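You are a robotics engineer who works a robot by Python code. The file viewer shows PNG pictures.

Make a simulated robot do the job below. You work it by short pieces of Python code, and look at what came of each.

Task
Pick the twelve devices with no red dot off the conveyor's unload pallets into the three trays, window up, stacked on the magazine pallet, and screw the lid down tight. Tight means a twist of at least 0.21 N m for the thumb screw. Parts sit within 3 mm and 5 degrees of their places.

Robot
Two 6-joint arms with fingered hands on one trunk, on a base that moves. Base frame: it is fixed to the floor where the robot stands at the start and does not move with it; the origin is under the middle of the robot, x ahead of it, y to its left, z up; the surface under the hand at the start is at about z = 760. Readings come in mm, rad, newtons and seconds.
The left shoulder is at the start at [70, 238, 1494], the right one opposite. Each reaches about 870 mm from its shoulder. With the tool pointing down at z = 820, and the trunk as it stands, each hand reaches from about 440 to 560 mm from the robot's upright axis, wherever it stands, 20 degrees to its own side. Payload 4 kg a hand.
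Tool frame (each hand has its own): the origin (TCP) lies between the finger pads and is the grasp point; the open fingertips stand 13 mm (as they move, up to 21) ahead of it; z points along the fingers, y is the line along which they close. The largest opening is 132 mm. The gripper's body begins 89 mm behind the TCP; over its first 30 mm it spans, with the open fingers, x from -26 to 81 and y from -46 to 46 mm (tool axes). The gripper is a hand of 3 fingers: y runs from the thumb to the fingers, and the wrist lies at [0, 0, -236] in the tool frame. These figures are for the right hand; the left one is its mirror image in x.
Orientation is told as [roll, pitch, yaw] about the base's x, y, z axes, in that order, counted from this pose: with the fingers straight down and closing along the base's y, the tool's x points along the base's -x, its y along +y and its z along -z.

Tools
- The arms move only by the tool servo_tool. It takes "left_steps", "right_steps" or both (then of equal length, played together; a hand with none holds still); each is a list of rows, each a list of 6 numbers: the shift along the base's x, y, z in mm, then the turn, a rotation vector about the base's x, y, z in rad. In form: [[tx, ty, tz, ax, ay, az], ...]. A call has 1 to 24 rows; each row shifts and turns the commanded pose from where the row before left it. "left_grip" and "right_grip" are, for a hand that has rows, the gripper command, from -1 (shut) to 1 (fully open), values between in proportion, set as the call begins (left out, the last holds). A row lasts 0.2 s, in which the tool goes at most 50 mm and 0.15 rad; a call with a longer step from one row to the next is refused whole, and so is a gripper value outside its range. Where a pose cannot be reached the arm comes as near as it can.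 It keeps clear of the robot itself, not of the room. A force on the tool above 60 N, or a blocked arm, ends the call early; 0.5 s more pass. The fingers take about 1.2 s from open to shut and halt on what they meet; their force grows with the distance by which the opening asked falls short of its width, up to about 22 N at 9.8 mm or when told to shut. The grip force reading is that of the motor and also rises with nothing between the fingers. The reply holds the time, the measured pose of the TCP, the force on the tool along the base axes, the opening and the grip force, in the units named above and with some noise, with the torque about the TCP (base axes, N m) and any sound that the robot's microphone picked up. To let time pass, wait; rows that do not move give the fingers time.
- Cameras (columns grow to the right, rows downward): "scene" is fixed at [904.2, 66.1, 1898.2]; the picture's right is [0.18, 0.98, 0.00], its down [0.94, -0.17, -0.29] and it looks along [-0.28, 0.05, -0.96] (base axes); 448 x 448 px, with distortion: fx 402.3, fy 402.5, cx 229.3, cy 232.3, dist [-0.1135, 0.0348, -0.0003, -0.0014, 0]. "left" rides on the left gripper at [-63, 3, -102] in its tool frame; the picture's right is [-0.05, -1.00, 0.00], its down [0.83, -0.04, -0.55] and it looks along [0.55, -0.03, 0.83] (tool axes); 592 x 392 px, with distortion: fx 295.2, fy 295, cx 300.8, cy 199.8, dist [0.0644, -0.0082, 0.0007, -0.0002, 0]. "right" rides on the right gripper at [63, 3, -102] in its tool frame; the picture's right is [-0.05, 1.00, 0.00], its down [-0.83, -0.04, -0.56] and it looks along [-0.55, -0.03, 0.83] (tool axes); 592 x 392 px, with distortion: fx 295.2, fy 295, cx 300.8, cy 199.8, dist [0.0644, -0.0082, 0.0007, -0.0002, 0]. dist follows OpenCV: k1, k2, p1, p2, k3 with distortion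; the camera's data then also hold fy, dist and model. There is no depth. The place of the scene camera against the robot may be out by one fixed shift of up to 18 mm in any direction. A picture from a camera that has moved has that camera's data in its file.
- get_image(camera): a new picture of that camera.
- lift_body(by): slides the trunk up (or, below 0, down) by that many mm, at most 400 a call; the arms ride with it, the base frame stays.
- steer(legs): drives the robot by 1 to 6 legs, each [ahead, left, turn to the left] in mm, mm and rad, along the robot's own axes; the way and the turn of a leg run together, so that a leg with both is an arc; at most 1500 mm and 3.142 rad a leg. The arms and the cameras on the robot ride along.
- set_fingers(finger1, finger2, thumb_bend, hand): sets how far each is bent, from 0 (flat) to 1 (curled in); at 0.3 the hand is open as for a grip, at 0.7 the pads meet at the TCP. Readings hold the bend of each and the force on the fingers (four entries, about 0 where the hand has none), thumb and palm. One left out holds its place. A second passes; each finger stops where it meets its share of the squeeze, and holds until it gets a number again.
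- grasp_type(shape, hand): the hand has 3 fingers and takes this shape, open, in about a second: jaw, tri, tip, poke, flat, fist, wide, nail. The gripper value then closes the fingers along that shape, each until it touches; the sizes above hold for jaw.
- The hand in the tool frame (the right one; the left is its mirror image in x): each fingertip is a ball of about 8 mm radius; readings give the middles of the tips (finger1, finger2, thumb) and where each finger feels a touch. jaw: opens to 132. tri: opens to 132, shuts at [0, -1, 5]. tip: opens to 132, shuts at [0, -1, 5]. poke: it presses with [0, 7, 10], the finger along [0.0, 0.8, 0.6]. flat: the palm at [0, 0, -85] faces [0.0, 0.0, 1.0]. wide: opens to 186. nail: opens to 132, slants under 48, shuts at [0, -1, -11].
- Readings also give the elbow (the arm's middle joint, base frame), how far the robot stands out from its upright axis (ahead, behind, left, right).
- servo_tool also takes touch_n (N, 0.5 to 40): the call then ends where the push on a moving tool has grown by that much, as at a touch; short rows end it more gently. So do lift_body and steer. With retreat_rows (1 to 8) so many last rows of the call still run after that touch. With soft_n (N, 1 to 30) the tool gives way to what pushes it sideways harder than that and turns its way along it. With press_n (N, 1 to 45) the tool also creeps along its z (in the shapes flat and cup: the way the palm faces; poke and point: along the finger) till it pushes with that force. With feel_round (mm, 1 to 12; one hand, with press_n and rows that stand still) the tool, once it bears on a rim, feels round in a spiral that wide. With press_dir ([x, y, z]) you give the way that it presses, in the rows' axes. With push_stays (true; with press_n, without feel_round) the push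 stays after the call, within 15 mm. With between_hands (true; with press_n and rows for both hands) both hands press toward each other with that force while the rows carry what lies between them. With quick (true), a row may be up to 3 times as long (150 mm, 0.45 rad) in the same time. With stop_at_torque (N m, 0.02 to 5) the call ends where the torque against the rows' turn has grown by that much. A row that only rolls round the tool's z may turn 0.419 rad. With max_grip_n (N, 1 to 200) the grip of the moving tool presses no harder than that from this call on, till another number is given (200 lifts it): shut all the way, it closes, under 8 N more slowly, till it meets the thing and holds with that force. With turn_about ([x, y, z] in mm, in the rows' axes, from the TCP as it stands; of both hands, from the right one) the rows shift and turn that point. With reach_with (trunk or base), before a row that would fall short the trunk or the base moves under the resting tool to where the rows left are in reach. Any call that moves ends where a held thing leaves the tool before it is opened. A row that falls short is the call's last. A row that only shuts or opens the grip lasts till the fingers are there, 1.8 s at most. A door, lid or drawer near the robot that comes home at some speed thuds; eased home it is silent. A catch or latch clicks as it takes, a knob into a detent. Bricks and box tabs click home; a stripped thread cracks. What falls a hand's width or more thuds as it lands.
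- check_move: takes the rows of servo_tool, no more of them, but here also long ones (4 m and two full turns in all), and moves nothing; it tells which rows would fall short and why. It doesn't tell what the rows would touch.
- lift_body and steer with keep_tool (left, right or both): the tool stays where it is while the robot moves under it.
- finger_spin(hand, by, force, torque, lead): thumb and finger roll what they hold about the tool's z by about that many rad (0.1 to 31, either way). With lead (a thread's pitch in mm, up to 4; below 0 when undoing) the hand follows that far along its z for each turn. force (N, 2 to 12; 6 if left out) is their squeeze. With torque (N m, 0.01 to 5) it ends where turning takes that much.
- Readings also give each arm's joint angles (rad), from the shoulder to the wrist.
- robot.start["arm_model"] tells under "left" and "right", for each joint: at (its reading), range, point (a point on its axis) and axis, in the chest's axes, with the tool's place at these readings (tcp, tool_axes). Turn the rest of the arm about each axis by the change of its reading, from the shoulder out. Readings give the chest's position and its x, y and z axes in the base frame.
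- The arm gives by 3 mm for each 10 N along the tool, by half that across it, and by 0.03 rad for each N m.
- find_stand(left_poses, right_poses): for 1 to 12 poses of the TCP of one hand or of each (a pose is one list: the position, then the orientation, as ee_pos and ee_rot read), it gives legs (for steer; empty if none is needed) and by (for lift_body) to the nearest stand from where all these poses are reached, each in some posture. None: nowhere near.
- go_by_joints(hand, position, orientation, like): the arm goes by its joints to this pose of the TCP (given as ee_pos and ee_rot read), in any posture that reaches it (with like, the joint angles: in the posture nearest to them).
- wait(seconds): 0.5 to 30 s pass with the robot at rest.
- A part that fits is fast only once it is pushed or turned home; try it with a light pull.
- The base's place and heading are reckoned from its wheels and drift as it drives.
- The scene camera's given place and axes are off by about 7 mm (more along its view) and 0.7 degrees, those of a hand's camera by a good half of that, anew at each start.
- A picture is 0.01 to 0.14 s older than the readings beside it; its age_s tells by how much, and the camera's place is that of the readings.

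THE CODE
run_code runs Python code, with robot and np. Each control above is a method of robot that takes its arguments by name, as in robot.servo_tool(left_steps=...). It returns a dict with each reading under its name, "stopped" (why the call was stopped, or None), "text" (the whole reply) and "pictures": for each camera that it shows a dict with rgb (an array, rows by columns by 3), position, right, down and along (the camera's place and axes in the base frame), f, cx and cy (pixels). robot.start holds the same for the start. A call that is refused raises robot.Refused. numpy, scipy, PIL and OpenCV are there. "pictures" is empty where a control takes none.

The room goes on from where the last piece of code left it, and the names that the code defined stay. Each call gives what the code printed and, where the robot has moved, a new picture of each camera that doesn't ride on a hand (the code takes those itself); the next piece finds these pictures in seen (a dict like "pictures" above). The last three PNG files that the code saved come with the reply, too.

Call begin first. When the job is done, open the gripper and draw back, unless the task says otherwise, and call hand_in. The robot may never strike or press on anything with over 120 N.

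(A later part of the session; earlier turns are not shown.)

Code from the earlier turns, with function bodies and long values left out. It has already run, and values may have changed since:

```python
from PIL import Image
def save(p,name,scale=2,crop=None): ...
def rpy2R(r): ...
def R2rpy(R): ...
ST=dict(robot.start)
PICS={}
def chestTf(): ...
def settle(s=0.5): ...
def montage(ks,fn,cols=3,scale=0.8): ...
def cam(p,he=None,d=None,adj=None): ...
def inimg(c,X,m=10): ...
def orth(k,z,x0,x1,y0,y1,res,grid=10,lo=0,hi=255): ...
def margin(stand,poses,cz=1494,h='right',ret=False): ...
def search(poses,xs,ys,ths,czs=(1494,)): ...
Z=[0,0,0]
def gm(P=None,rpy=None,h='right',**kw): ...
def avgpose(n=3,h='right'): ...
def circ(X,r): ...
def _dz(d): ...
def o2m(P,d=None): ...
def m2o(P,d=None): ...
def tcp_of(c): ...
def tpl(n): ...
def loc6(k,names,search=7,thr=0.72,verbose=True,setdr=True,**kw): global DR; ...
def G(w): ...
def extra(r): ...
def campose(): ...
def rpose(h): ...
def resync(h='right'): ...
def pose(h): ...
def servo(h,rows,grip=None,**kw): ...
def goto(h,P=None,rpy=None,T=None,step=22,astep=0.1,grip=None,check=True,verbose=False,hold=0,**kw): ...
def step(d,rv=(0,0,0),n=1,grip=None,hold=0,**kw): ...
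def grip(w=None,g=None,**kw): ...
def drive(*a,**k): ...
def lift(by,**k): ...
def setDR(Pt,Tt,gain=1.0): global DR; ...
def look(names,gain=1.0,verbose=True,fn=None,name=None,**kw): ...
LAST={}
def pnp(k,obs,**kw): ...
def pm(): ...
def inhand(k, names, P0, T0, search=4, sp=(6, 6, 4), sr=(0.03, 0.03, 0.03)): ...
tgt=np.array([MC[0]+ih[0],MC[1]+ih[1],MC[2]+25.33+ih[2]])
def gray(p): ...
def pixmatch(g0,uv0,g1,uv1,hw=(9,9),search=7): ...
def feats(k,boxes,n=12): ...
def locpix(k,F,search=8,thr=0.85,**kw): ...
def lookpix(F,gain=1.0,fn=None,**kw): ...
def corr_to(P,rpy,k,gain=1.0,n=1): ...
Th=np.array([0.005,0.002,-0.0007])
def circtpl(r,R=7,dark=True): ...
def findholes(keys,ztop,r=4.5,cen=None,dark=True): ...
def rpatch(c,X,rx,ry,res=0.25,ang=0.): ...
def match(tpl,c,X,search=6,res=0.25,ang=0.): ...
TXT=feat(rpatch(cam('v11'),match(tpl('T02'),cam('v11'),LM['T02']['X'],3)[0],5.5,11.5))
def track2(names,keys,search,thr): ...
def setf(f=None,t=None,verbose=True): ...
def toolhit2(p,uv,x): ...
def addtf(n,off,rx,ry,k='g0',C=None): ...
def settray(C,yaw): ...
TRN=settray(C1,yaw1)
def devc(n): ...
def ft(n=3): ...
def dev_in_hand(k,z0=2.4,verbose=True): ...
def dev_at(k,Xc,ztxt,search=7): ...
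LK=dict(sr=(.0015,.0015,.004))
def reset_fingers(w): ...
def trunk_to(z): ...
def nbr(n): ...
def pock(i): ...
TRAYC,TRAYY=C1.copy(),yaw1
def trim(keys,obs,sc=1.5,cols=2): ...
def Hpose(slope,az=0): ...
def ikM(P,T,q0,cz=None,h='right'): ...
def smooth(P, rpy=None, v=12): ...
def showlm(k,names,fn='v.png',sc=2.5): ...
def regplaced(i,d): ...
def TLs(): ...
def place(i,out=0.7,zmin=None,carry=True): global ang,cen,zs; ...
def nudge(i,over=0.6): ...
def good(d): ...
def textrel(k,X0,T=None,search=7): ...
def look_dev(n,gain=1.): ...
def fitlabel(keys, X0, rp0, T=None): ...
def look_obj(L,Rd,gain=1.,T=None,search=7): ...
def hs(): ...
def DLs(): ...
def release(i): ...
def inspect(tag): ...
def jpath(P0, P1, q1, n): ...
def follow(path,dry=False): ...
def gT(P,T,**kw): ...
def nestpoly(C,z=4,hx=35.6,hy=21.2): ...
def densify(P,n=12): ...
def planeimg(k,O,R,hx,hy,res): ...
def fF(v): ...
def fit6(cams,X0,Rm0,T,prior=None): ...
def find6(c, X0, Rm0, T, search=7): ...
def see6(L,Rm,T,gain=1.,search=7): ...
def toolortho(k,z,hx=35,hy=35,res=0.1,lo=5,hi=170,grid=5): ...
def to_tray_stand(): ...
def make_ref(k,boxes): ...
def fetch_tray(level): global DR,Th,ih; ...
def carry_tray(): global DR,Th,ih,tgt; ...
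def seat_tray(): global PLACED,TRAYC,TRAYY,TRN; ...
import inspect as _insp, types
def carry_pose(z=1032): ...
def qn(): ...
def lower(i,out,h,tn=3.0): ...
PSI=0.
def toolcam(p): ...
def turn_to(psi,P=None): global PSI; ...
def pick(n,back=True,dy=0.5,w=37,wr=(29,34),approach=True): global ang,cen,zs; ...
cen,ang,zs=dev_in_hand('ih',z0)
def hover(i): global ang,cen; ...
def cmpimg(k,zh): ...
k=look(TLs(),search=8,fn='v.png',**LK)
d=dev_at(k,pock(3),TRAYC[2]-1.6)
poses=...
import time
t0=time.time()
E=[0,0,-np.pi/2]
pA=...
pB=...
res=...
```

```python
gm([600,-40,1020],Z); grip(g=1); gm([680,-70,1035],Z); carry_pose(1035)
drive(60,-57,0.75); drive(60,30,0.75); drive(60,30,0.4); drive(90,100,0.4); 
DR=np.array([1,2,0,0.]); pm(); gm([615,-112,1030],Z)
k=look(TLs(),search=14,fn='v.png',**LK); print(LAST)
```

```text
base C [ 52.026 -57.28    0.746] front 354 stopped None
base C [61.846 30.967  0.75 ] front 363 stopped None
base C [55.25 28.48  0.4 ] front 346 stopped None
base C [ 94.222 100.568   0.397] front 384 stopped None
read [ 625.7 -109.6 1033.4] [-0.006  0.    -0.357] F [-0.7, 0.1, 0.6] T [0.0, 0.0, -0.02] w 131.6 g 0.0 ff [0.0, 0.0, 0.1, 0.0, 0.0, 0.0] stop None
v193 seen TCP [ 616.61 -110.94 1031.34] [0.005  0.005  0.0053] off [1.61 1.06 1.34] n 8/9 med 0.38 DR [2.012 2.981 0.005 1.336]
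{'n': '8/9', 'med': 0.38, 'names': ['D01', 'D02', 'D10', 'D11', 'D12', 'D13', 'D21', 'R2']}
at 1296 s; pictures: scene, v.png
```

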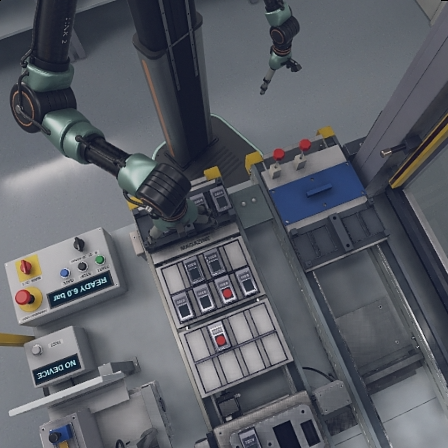

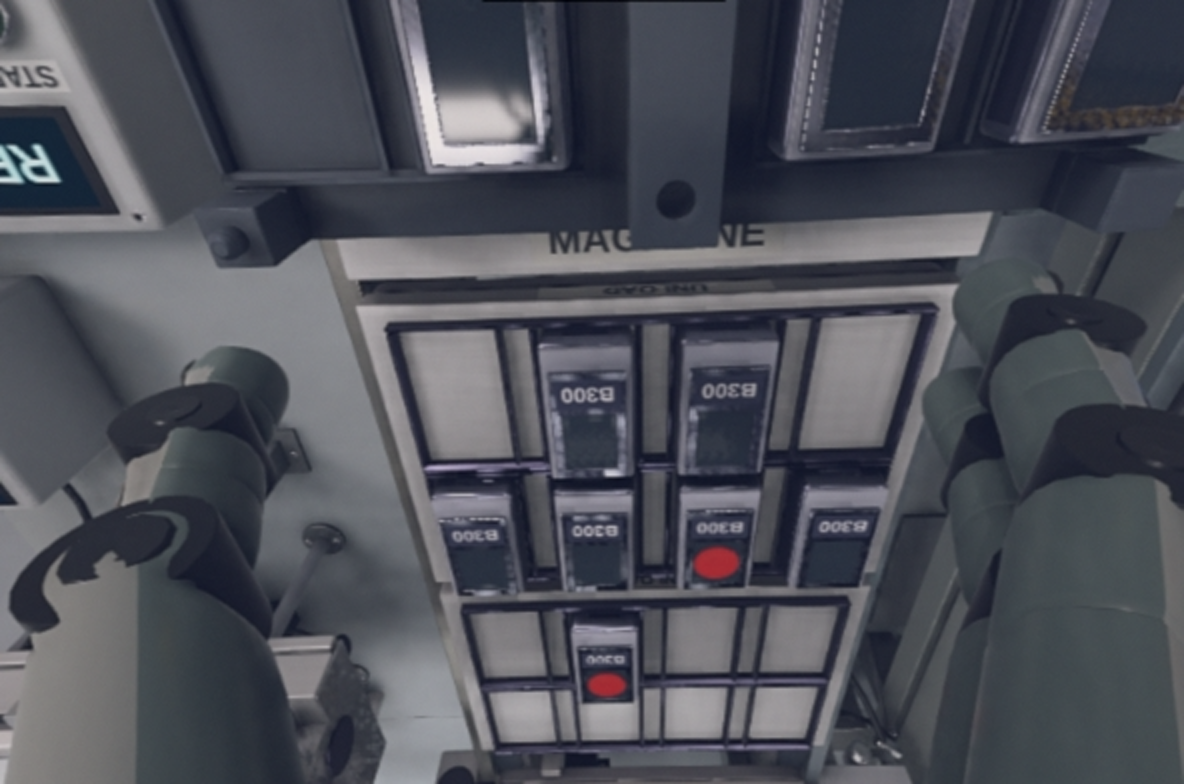

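```python
pick('D02'); k=hover(0)
PC=pock(0); zseat=TRAYC[2]-1.6-zs
def approach(i,out):
    PC=pock(i); zseat=TRAYC[2]-1.6-zs; sg=1 if i>=2 else -1
    tp=np.array([PC[0]-cen[0],PC[1]-cen[1]+sg*out,0]); rp=[0,0,PSI+TRAYY-ang]
    gm(tp+[0,0,zseat+21],rp,step=5); look(TLs(),gain=.6,verbose=False,**LK)
    gm(tp+[0,0,zseat+13],rp,step=4); k=look(TLs(),gain=.5,verbose=False,**LK); print('  at +13',np.round(PICS[k]['tcp'][0]-tp-[0,0,zseat],2),LAST['n'])
def lower(i,out,h,tn=3.0):
    PC=pock(i); top=TRAYC[2]; sg=1 if i>=2 else -1
    zseat=top-1.6-zs; tp=np.array([PC[0]-cen[0],PC[1]-cen[1]+sg*out,0]); rp=[0,0,PSI+TRAYY-ang]
    r=gm(tp+[0,0,zseat+h],rp,step=1.5,touch_n=tn); k=look(TLs(),gain=.4,verbose=False,**LK); Pt=PICS[k]['tcp'][0]
    off=Pt[:2]+cen[:2]-PC[:2]
    print('  pocket',i,'device off',np.round(off,2),'above seat',round(Pt[2]-zseat,1),'F',ST['right_mean force'],'ff',ST['right_finger forces'],LAST['n'])
    return k,off,Pt[2]-zseat
approach(0,1.0); k,off,h=lower(0,1.0,3); save(PICS[k],'v.png')
```

```text
D02 nbrs (True, False) yaw -0.004 ncc 0.97 w 36.9
  resync [-0.9 -5.   1.4]
  >> stopped in row 5 (right hand): the force on the tool changed by as much as was asked; the commanded pose now lies on the row's line, as far along as the tool got
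  down at [0.9  0.58 1.22] F [-0.02, -1.41, 0.37] ff [0.3, 0.2, 0.0, 0.1, 1.3, 0.0]
  again [0.53 1.24 1.42] F [0.91, -2.71, 2.12] ff [0.7, 0.9, 0.0, 0.1, 2.6, 0.0]
  grip w 31.8 ff [9.3, 11.0, 0.0, 0.1, 21.7, 0.0] [[12.2, 15.3, 4.9], [-10.9, 14.3, 6.3], [0.0, -20.4, 3.3]] F [1.07, -1.72, 0.99]
  in hand: centre [-0.62 -1.6   2.51] yaw 0.0038 z by scale 2.5 ncc 0.973
v199 seen TCP [ 559.09 -186.04 1013.2 ] [-0.0004 -0.0045  0.0065] off [ 1.79  0.12 -0.53] n 6/7 med 0.22 DR [ 3.014  5.727  0.012 -0.01 ]
{'n': '6/7', 'med': 0.22, 'names': ['t_a1', 't_hA', 'D01', 'D10', 'D11', 'D21']}
  in hand: centre [-0.54 -1.72  2.46] yaw 0.0019 z by scale 2.6 ncc 0.973
  at +13 [ 0.26  0.4  13.53] 4/5
  >> stopped in row 7 (right hand): the force on the tool changed by as much as was asked; the commanded pose now lies on the row's line, as far along as the tool got
  pocket 0 device off [ 1.16 -1.24] above seat 4.5 F [-0.07, -0.46, 0.0] ff [10.1, 10.6, 0.0, 0.0, 20.5, 0.0] 4/4
at 1330 s; pictures: scene, v.png
```

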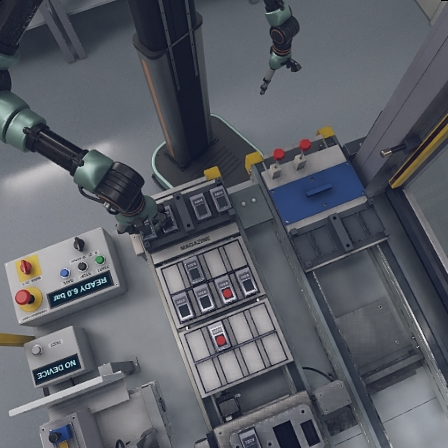

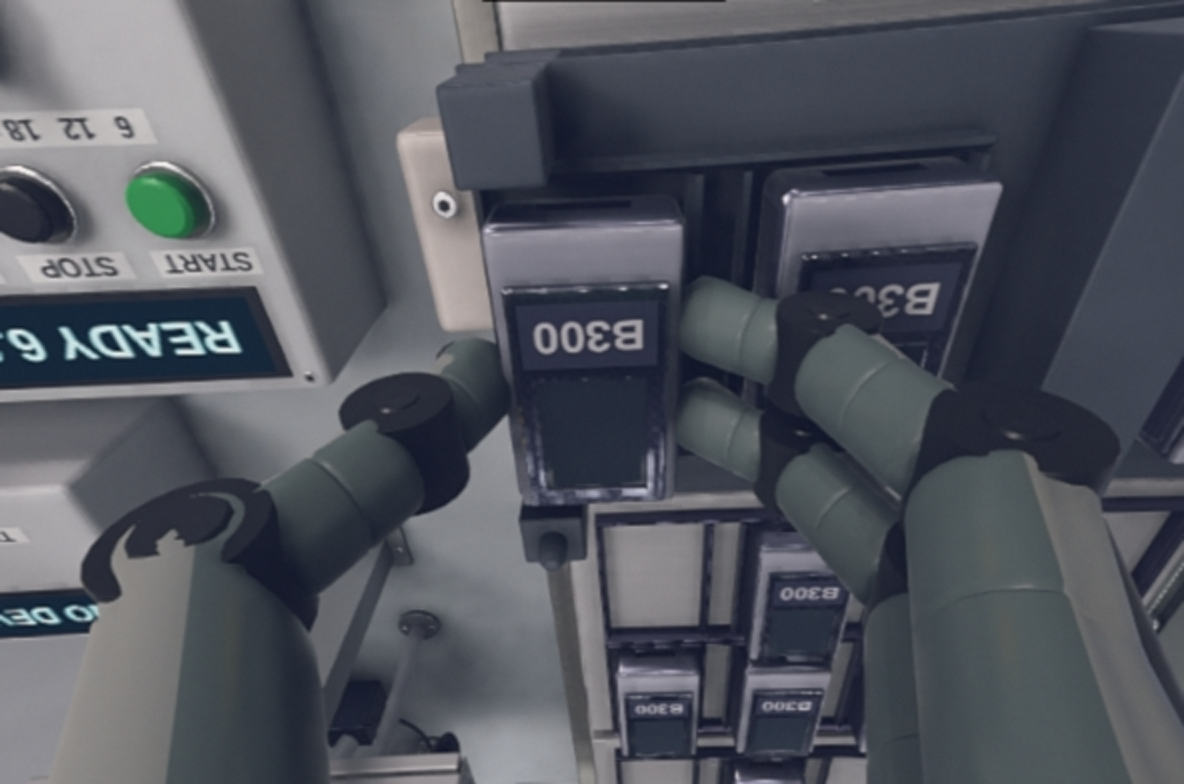

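```python
step([-1.1,0.4,0.5],n=2); k=look(TLs(),gain=.5,verbose=False,**LK); Pt=PICS[k]['tcp'][0]; print(Pt[:2]+cen[:2]-PC[:2],Pt[2]-zseat)
k,off,h=lower(0,0.8,2); save(PICS[k],'v.png')
```

```text
[-0.18225439 -0.70711874] 4.601901034342291
  >> stopped in row 2 (right hand): the force on the tool changed by as much as was asked; the commanded pose now lies on the row's line, as far along as the tool got
  pocket 0 device off [-0.49 -1.82] above seat 4.3 F [0.18, 0.18, -0.57] ff [9.8, 10.6, 0.0, 0.0, 20.5, 0.0] 3/4
at 1332 s; pictures: scene, v.png
```

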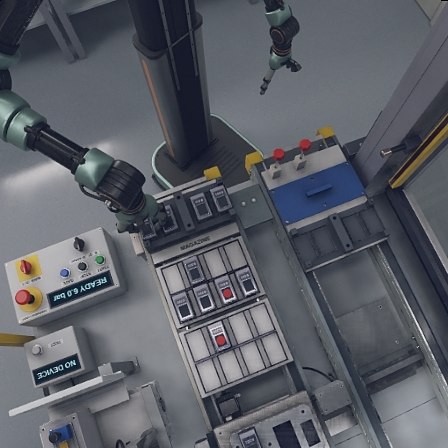

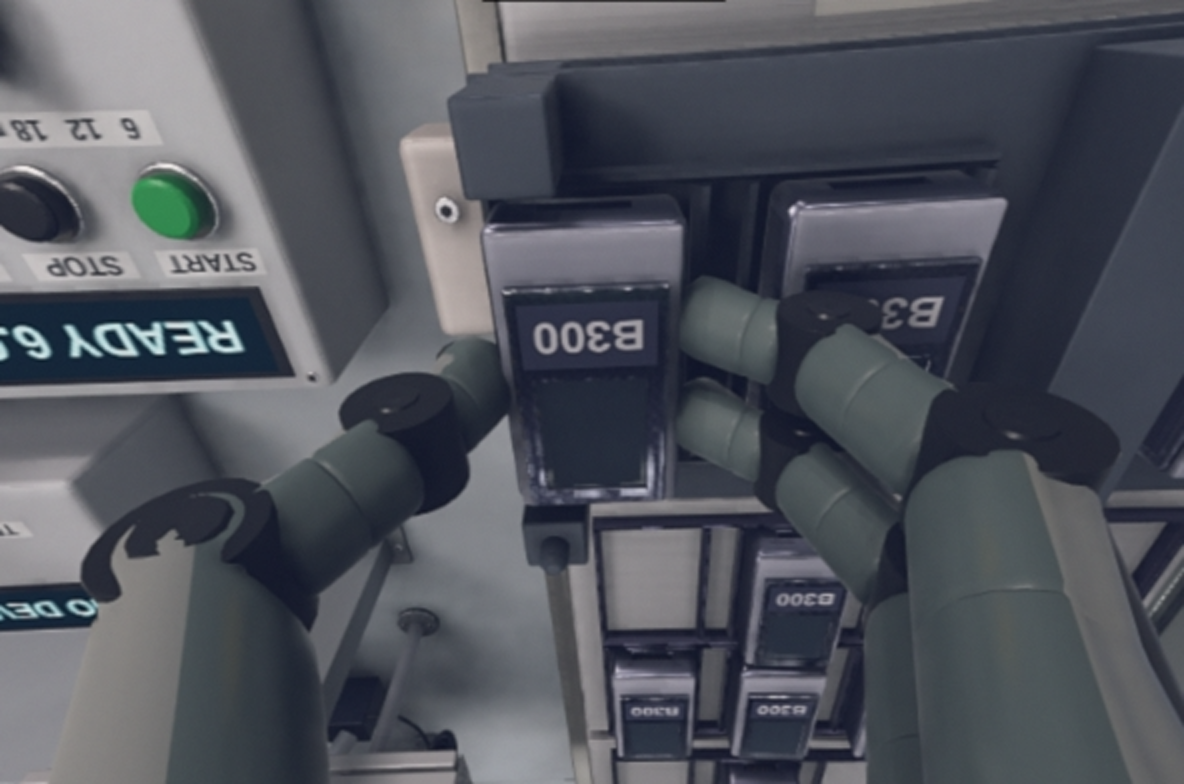

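```python
step([0.2,1.0,0.6],n=2); k=look(TLs(),gain=.3,verbose=False,**LK); Pt=PICS[k]['tcp'][0]; print(Pt[:2]+cen[:2]-PC[:2],Pt[2]-zseat); pm()
d=release(0); print(good(d))
```

```text
[-0.1082475  -1.35157103] 4.03793440339814
read [ 556.9 -185.4  982.9] [-0.002 -0.002 -0.002] F [-0.4, -0.8, -1.3] T [0.04, -0.02, 0.03] w 31.7 g 22.0 ff [10.0, 10.7, 0.0, 0.0, 20.5, 0.0] stop None
  opened (38.6, [2.5, 2.5, 0.2]) [0.96, -1.86, 1.5]
  placed {'off': [-0.52, 0.85], 'yaw': 0.009, 'dz': -0.7, 'ncc': 0.98} 5/7
True
at 1339 s; pictures: scene, v0.png
```

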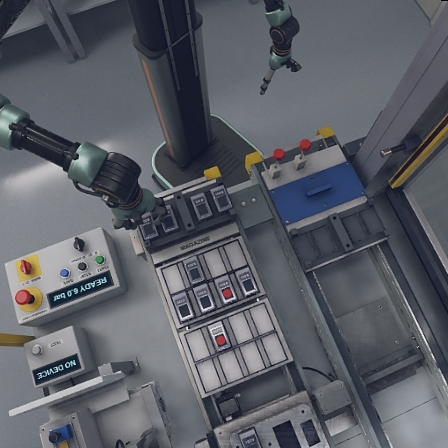

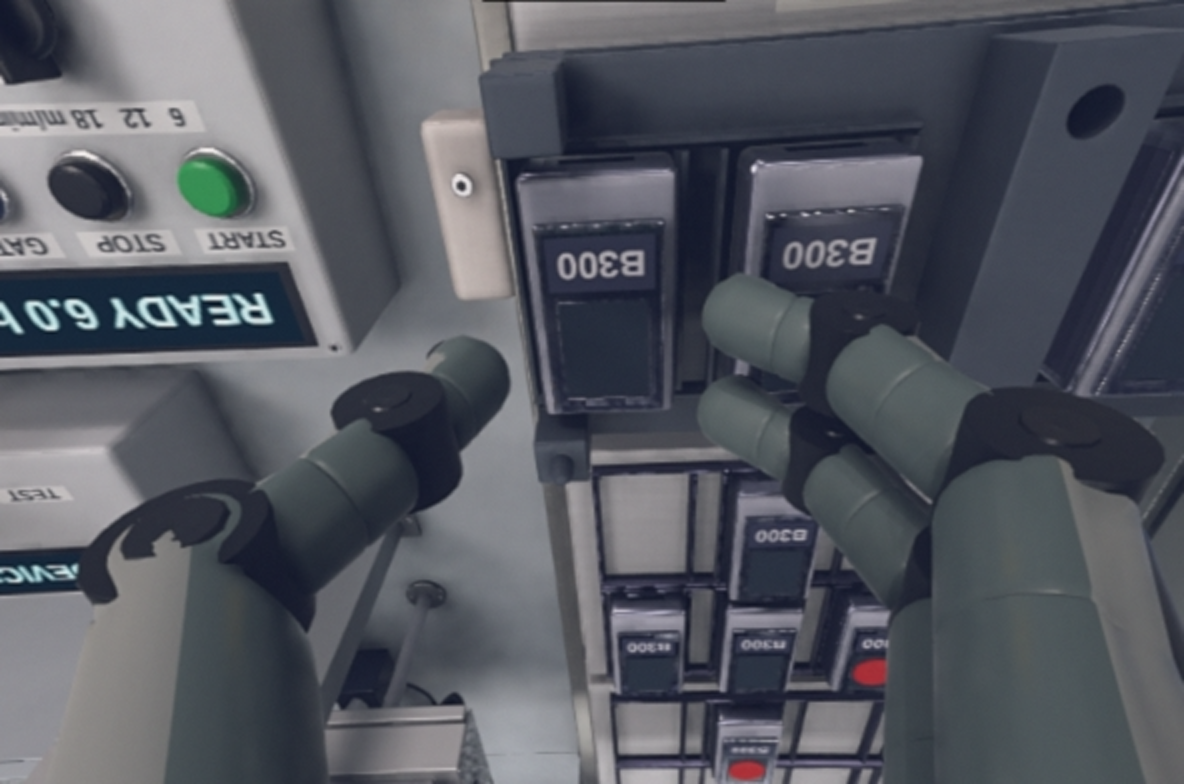

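```python
regplaced(0,d); ZMAX=1040
C,yw=inspect('i2_')
```

```text
hole [519.87 -91.89 982.8 ] on plane [519.87 -91.88 982.73] 3
 hole [594.9  -91.47 983.13] on plane [595.14 -91.48 982.73] 4
 centre [557.51 -91.68 982.73] yaw 0.0054 span 75.27
pocket 0 off [-1.43  1.32  0.09] tilt/yaw deg [0.4 1.9 0. ] views 3 ncc 0.78
pocket 1 off [-1.17  1.26  0.89] tilt/yaw deg [ 0.4 -3.9  0.4] views 3 ncc 0.8
pocket 2 off [ 0.62 -0.56 -1.17] tilt/yaw deg [ 0.6 -0.7  0.4] views 3 ncc 0.97
pocket 3 off [-0.09  1.15 -0.54] tilt/yaw deg [1.4 0.5 0.6] views 2 ncc 0.98
at 1349 s; pictures: scene, m.png
```

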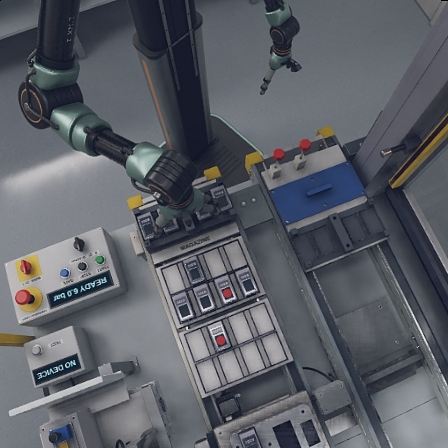

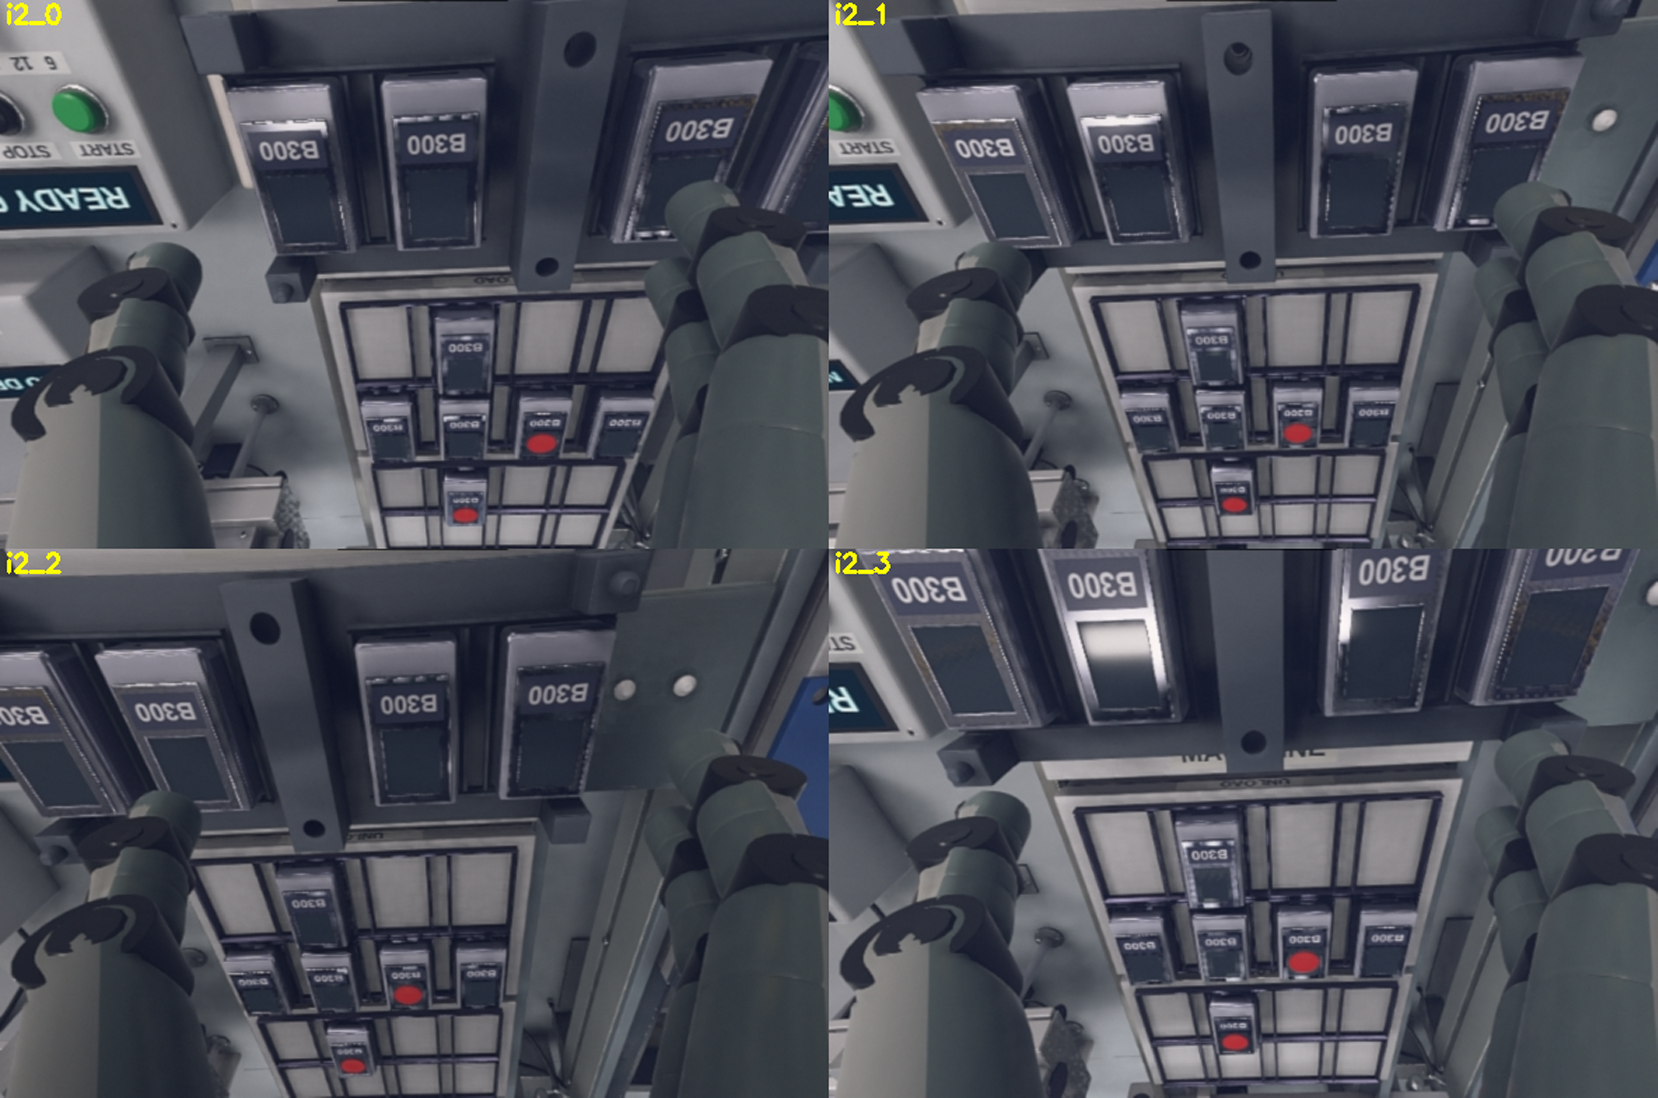

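```python
keys=['i2_%d'%i for i in range(4)]
gm([545,-160,1012],Z); keys.append(look(TRN+DLs(),name='i2_4',verbose=False,**LK))
gm([540,-60,1012],Z); keys.append(look(TRN+DLs(),name='i2_5',verbose=False,**LK))
for k in keys:
    loc6(k,TRN+DLs(),setdr=False,verbose=False,**LK); print(k,LAST)
    for i in range(4):
        X0=pock(i)+[-12,.4,-1.6]
        if not inimg(cam(k),X0,25): continue
        X,s=match(TXT,cam(k),X0,4)
        if X is None or s<0.8: continue
        x,s=fitlabel([k],X,[0,0,0]); print('   ',i,np.round(X-X0,2),'fit',np.round(x[:3]-X0,1),np.round(np.degrees(x[3:]),1),round(float(s),2))
Image.fromarray(np.vstack([orth(k,981.1,515,600,-210,25,0.16,10,20,170) for k in('i2_1','i2_0')])).save('o.png'); montage(keys[4:],'m.png',cols=2,scale=1.4)
```

```text
i2_0 {'n': '5/11', 'med': 0.91, 'names': ['t_a4', 't_hB', 'D10', 'D11', 'D21']}
    0 [-0.06  1.08  0.  ] fit [ 1.  -0.2 -3.9] [-3.4  3.1 -1.2] 0.92
    1 [-0.26  0.81  0.  ] fit [-0.   0.8 -0.8] [1.6 1.8 0.8] 0.98
    2 [-0.07 -1.21  0.  ] fit [ 0.8  0.6 -3. ] [ 1.4 -0.5  0.7] 0.97
i2_1 {'n': '10/14', 'med': 0.47, 'names': ['t_a2', 't_hA', 't_hB', 'D01', 'D10', 'D11', 'D12', 'D13', 'D21', 'W2']}
    0 [-0.65  1.17  0.  ] fit [-0.3  0.4 -1.3] [-0.   0.1  0.5] 0.98
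    1 [-0.77  0.93  0.  ] fit [ 0.5 -0.6 -5.1] [-6.5  6.  -2.5] 0.83
    2 [-0.35 -0.57  0.  ] fit [-0.3 -0.6 -0. ] [0.8 0.4 0.5] 0.99
    3 [-1.18  1.04  0.  ] fit [-0.6  2.3 -2.2] [ 2.3 -0.2  0.8] 0.98
i2_2 {'n': '10/13', 'med': 0.49, 'names': ['t_hA', 't_hB', 'D01', 'D10', 'D11', 'D12', 'D13', 'D21', 'W1', 'W2']}
    1 [-0.84  1.29  0.  ] fit [-0.4  0.3 -1.6] [-0.4 -0.5  0.2] 0.98
    2 [-0.4  -0.35  0.  ] fit [-0.5 -0.3  0.3] [0.5 1.3 0.3] 0.98
    3 [-1.16  1.17  0.  ] fit [-1.3  1.   0.6] [0.7 1.1 0.4] 0.99
i2_3 {'n': '6/8', 'med': 0.18, 'names': ['D01', 'D10', 'D11', 'D12', 'D13', 'D21']}
    0 [-1.54  2.16  0.  ] fit [-1.4  0.8 -2.1] [-1.4 -0.1  0.2] 0.98
    1 [-1.45  2.3   0.  ] fit [-1.3  1.7 -1.9] [-1.8  0.   0.1] 0.95
i2_4 {'n': '6/8', 'med': 0.45, 'names': ['t_a1', 't_a2', 't_hA', 'D10', 'D11', 'D12']}
    0 [-0.43  0.66  0.  ] fit [ 0.   0.5 -0.9] [-0.5  1.2  0.7] 0.98
    1 [-0.78  0.59  0.  ] fit [-0.6  0.6 -0.4] [0.3 1.3 0.7] 0.99
    2 [-0.84 -0.95  0.  ] fit [  5.2  10.4 -13.2] [ 7.1 -1.5  0.6] 0.89
i2_5 {'n': '8/14', 'med': 0.69, 'names': ['t_a1', 't_hA', 't_hB', 'D01', 'D10', 'D11', 'D12', 'D13']}
    0 [-0.79  0.82  0.  ] fit [-0.  -0.7 -1.6] [-0.8 -0.3  0.1] 0.99
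    1 [-0.88  1.03  0.  ] fit [-1.1  1.3  0.5] [ 0.3  2.4 -0.3] 0.98
    2 [-0.51 -0.06  0.  ] fit [-0.9 -0.1  0.8] [0.2 1.6 0.5] 0.99
    3 [-1.32  1.58  0.  ] fit [-1.5  1.4  0.3] [0.7 0.8 0.6] 0.99
at 1353 s; pictures: scene, o.png, m.png
```

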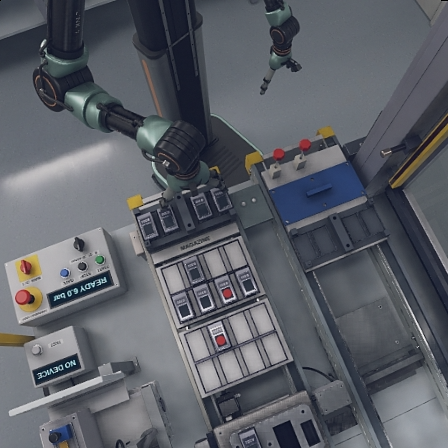

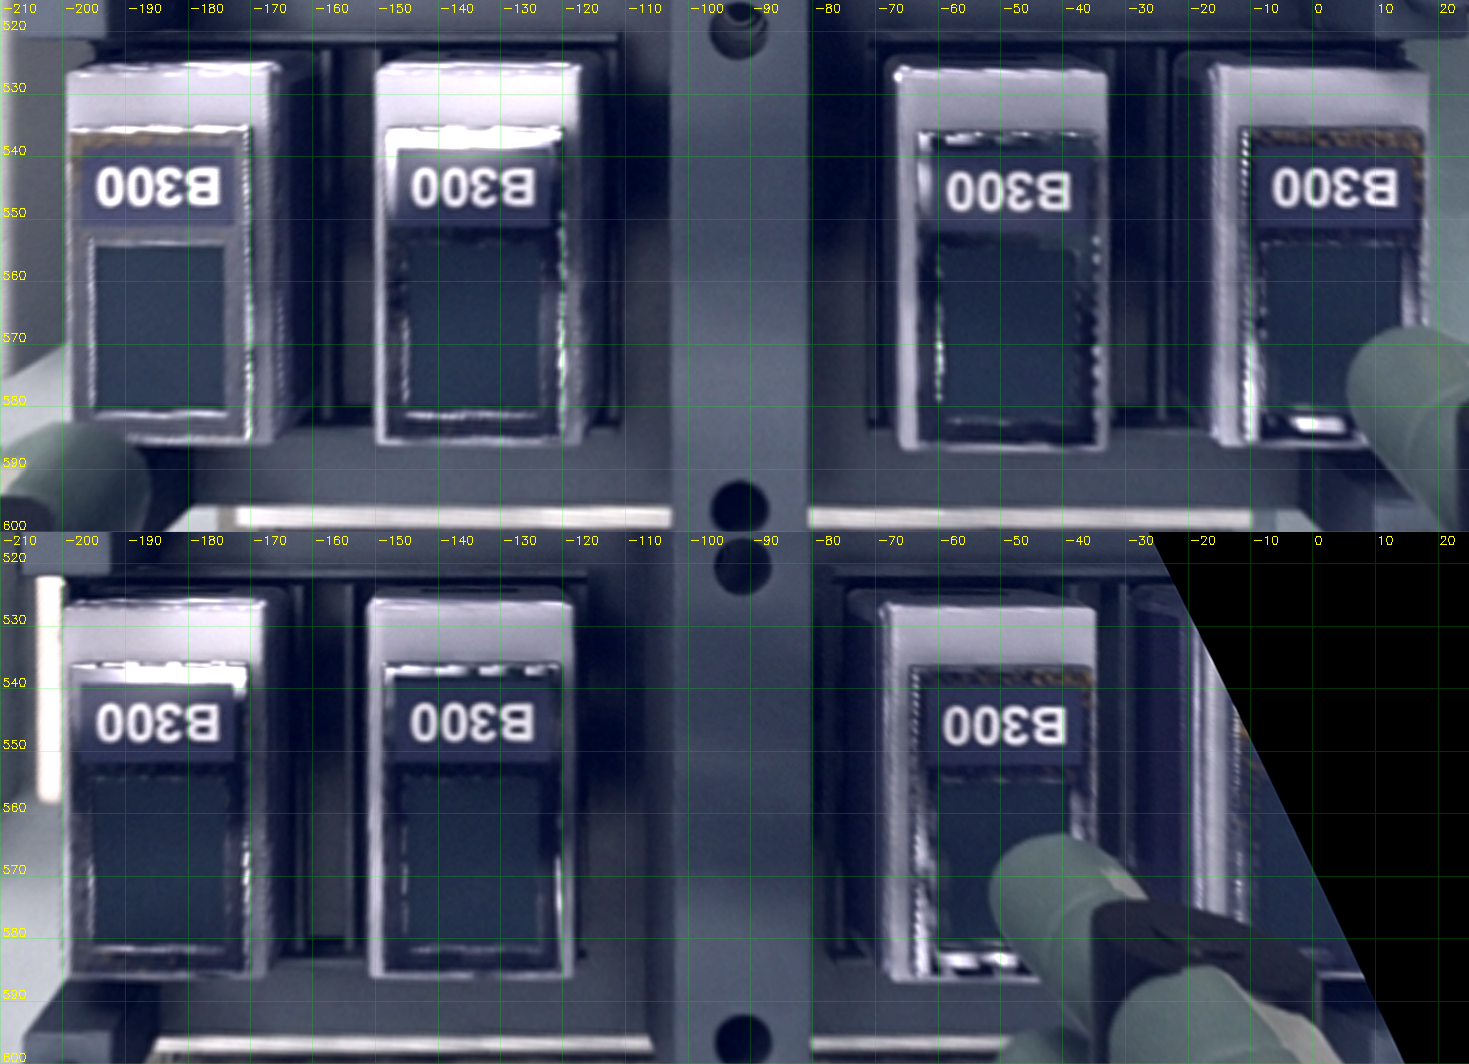

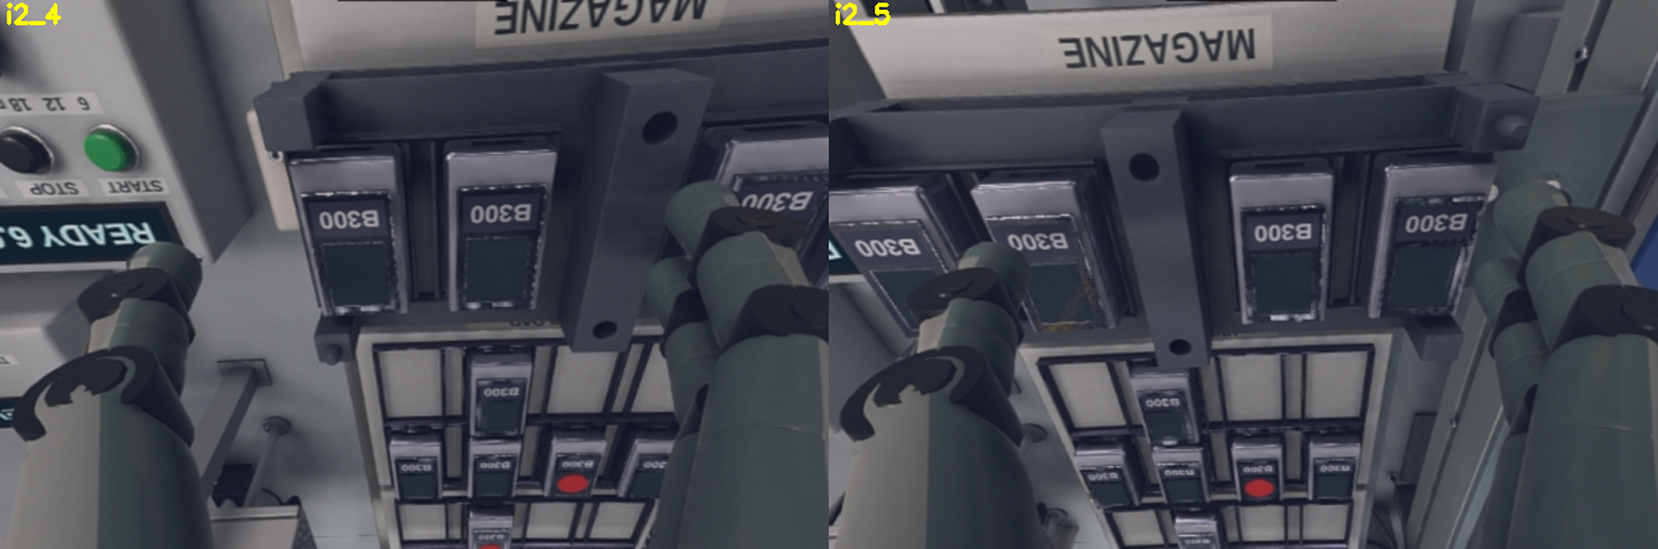

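```python
def carry_pose(z=1035,rel=(400,-400)):
    c,A=chestTf(); P=c+A@np.array([rel[0],rel[1],0]); P[2]=z
    return goto('right',P,T=A@rpy2R([0,0,-0.75]))
gm([560,-80,1030],Z); grip(42); carry_pose(1035,(400,-430))
drive(-60,100,0.4); drive(-60,100,0.2); drive(-60,385,0.2); drive(113,385,0.2); DR=np.array([1,2,0,0.]); pm()
gm([580,20,1030],Z); gm([575,-60,1028],Z); grip(g=1)
k=look(TLs(),search=14,fn='v.png',**LK); print(LAST)
```

```text
base C [-57.279 100.476   0.391] front 232 stopped None
base C [-63.687 103.148   0.199] front 204 stopped None
base C [-6.13400e+01  3.98732e+02  1.95000e-01] front 206 stopped None
base C [1.15308e+02 3.79877e+02 1.92000e-01] front 382 stopped None
read [ 598.4   38.7 1032.5] [ 0.002  0.003 -0.558] F [-0.1, 0.2, 0.8] T [-0.02, 0.04, -0.01] w 41.0 g 0.0 ff [0.0, 0.1, 0.1, 0.0, 0.1, 0.0] stop None
v213 seen TCP [ 578.88  -57.04 1030.45] [0.0106 0.0033 0.019 ] off [3.88 2.96 2.45] n 12/14 med 0.33 DR [3.692 5.445 0.019 2.447]
{'n': '12/14', 'med': 0.33, 'names': ['t_a2', 't_hB', 'P2', 'P1', 'P3', 'D10', 'D11', 'D12', 'D13', 'D21', 'W1', 'W2']}
at 1372 s; pictures: scene, v.png
```

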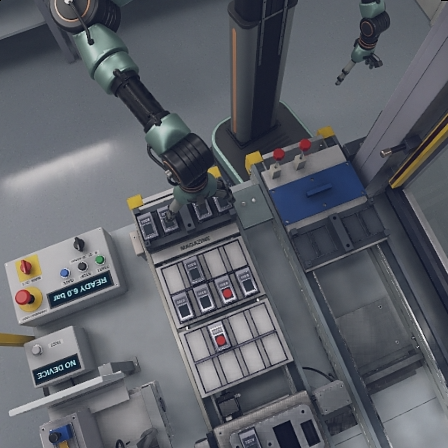

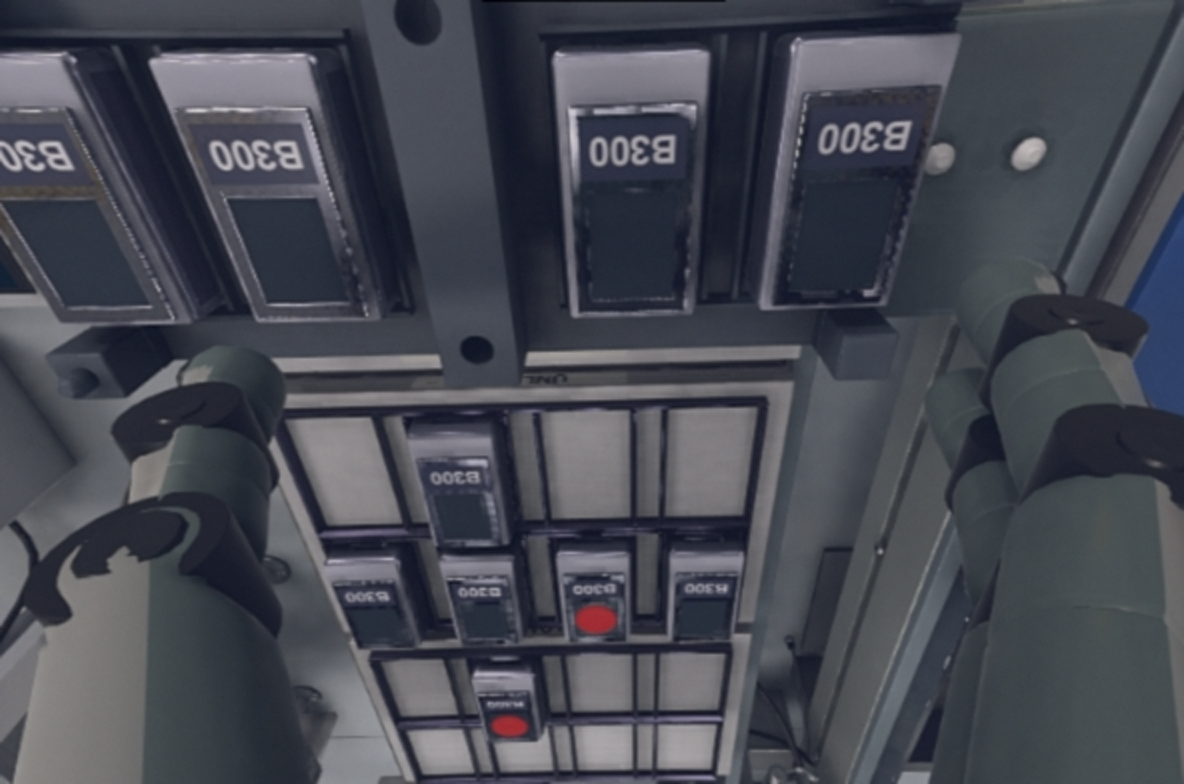

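```python
gm([558,-92,TRAYC[2]+38],Z,step=8); look(TLs(),verbose=False,**LK); gm([558,-92,TRAYC[2]+38],Z,step=8); k=look(TLs(),name='e6',gain=.5,**LK); print(LAST)
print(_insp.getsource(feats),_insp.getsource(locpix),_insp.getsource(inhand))
montage(['e6','e5'],'m.png',cols=2,scale=1.5)
```

```text
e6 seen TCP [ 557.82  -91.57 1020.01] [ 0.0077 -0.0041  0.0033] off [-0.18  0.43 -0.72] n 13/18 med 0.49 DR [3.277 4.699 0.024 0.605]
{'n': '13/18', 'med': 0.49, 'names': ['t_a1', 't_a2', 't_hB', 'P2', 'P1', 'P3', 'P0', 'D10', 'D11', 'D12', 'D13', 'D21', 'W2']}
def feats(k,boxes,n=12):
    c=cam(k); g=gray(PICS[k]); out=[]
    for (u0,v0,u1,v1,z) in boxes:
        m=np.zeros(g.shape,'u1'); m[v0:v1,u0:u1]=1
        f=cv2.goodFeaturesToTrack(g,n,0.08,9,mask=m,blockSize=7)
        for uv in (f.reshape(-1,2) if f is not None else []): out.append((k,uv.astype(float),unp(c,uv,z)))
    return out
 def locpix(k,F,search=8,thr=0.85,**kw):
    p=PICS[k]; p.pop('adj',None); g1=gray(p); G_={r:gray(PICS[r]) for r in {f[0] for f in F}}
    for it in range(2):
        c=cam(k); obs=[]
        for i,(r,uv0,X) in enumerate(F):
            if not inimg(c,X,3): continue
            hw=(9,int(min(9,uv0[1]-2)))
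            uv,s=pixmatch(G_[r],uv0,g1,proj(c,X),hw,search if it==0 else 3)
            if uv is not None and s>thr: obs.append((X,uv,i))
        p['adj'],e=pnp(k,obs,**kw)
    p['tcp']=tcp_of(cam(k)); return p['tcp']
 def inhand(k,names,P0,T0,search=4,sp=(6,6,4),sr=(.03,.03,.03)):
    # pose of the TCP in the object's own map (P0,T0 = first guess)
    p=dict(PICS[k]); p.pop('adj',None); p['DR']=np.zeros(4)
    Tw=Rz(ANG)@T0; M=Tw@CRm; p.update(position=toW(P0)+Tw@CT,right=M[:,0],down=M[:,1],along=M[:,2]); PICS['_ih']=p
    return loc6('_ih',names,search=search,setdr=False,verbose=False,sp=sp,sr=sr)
at 1375 s; pictures: scene, m.png
```

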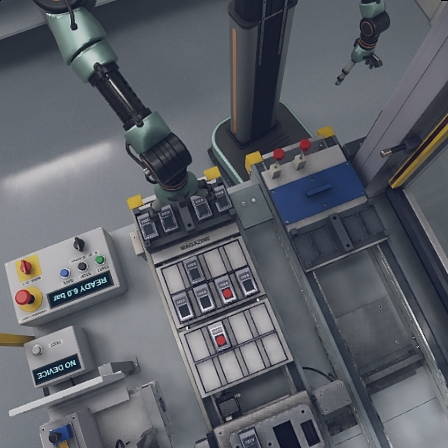

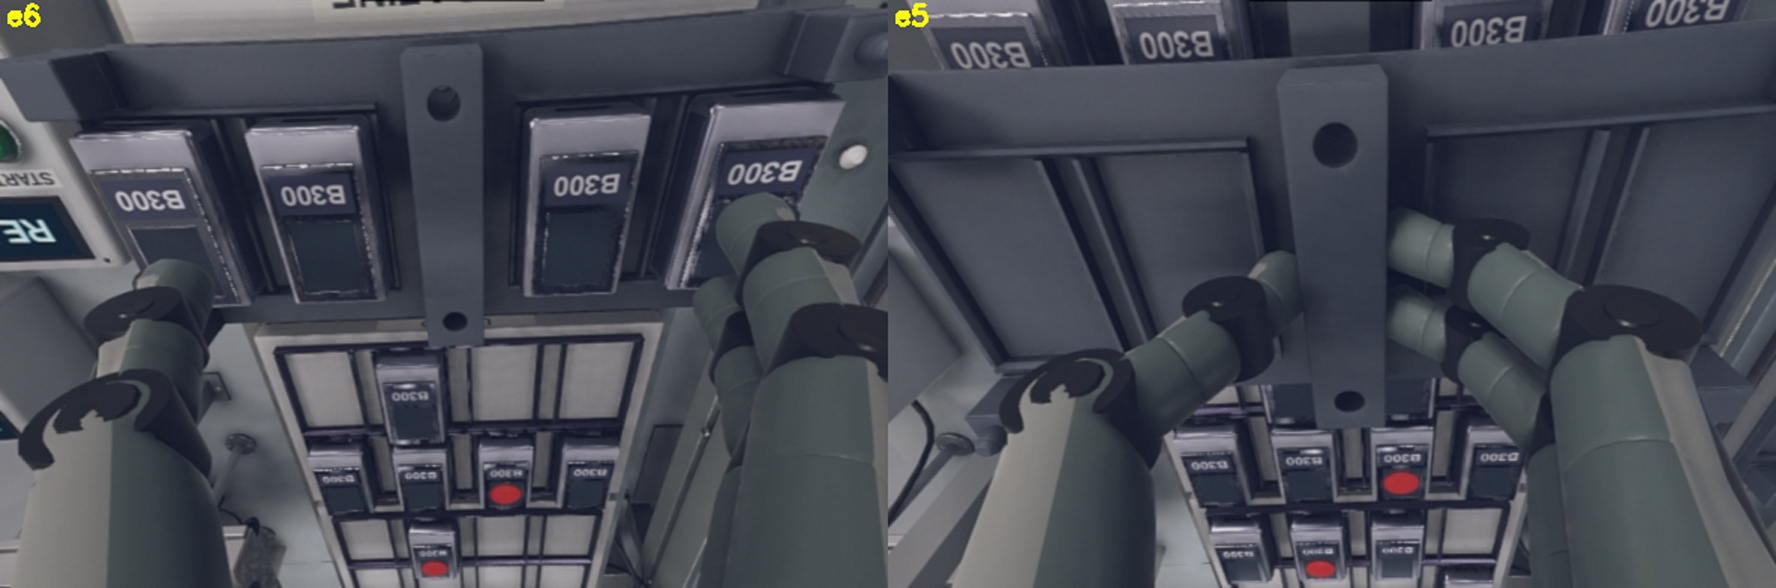

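```python
F0=make_ref('e6',[(205,298,300,338,942),(315,298,410,338,942),(275,350,303,386,942),(222,342,262,386,926),(312,342,395,386,926),(205,5,370,16,922.8)])
print(np.round(PICS['e6']['tcp'][0],2),np.round(R2rpy(PICS['e6']['tcp'][1]),4))
setDR(*PICS['e6']['tcp'],gain=.5); DRmag=DR.copy()
fetch_tray(0)
```

```text
e6 TCP [ 557.98  -91.44 1019.5 ] [ 0.0013 -0.0061  0.0008] DR [3.2772 4.6994 0.0237 0.6052] n 4 / 7 med 0.67 ['t_a1', 't_a2', 't_a4', 't_hB']
{'n': '4/7', 'med': 0.67, 'names': ['t_a1', 't_a2', 't_a4', 't_hB']}
 hole [520.21 -91.81 982.73] on plane [520.21 -91.81 982.73] 1
 hole [595.55 -91.9  982.73] on plane [595.55 -91.9  982.73] 1
 centre [557.88 -91.86 982.73] yaw -0.0011 span 75.35
34
[ 557.98  -91.44 1019.5 ] [ 0.0013 -0.0061  0.0008]
v216 seen TCP [736.43 248.24 977.07] [ 0.0034 -0.0034 -0.005 ] off [1.33 1.28 1.04] n 6/6 med 0.08 DR [0.953 3.816 0.02  1.214]
{'n': '6/6', 'med': 0.08, 'names': ['qhr1', 'qhr2', 'qhr3', 'qhr4', 'qhtA', 'qhtB']}
v217 seen TCP [734.49 246.69 962.  ] [ 0.0024 -0.0003  0.0028] off [-0.6  -0.27 -0.03] n 6/6 med 0.14 DR [0.993 3.43  0.022 1.195]
v218 seen TCP [734.9  247.15 947.13] [ 0.003  -0.0019  0.0032] off [-0.2   0.19  0.6 ] n 6/6 med 0.08 DR [1.19  3.348 0.023 1.392]
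read [734.7 248.5 947.3] [ 0.003 -0.002  0.005] F [-0.5, 0.9, 0.5] T [-0.01, 0.02, -0.02] w 42.0 g 0.0 ff [0.0, 0.0, 0.0, 0.1, 0.0, 0.0] stop None
read [733.2 248.1 946.1] [ 0.003 -0.002  0.005] F [0.9, -1.4, -0.3] T [0.0, 0.02, 0.0] w 18.7 g 22.1 ff [9.1, 9.7, 0.0, 0.1, 20.4, 0.1] stop None
read [733.8 246.2 969.3] [ 0.003 -0.002  0.005] F [0.5, -0.5, -1.2] T [-0.02, 0.0, -0.04] w 18.8 g 22.2 ff [9.6, 10.1, 0.0, 0.1, 19.7, 0.1] stop None
[-0.13, -0.06, -1.5]
[-0.21 -0.93 -1.54] [0.0146 0.0027 0.0023] {'n': '6/6', 'med': 0.16, 'names': ['hr1', 'hr2', 'hr3', 'hr4', 'htA', 'htB']}
at 1394 s; pictures: scene, v.png
```

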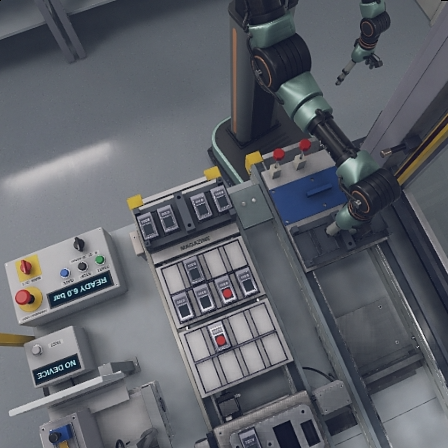

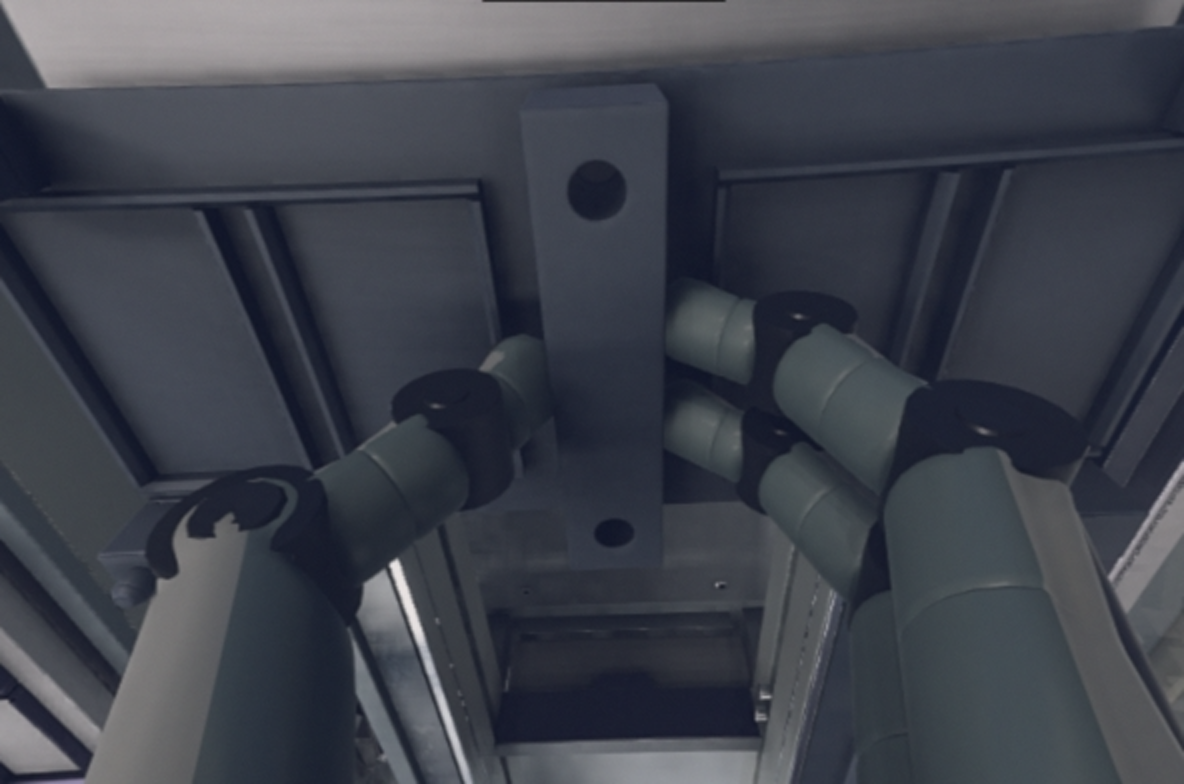

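```python
k=carry_tray(); print(np.round(PICS[k]['tcp'][0]-tgt,2),np.round(R2rpy(PICS[k]['tcp'][1])-Th,4)); pm(); print(qn())
```

```text
in hand [-0.07 -0.79 -1.2 ] [0.0109 0.0247 0.0084] 6/6 17.8
v219 seen TCP [ 557.56  -90.49 1023.35] [0.0142 0.0226 0.0017] off [-0.    2.25 -0.51] n 29/29 med 0.28 DR [ 3.747  6.246  0.019 -0.186]
v220 seen TCP [ 557.2   -92.49 1019.92] [0.0127 0.0236 0.0017] off [-0.36  0.26  0.06] n 28/28 med 0.2 DR [ 3.854  6.242  0.016 -0.154]
[-0.36  0.26 13.06] [ 0.0018 -0.0011 -0.0058]
read [ 556.6  -90.1 1019.5] [ 0.015  0.024 -0.001] F [0.1, 0.0, -1.2] T [-0.01, 0.02, -0.02] w 17.8 g 21.9 ff [8.6, 10.6, 0.1, 0.0, 19.2, 0.0] stop None
[-0.511  1.335  0.     1.646  1.318 -1.098 -1.288]
at 1410 s; pictures: scene, v.png
```

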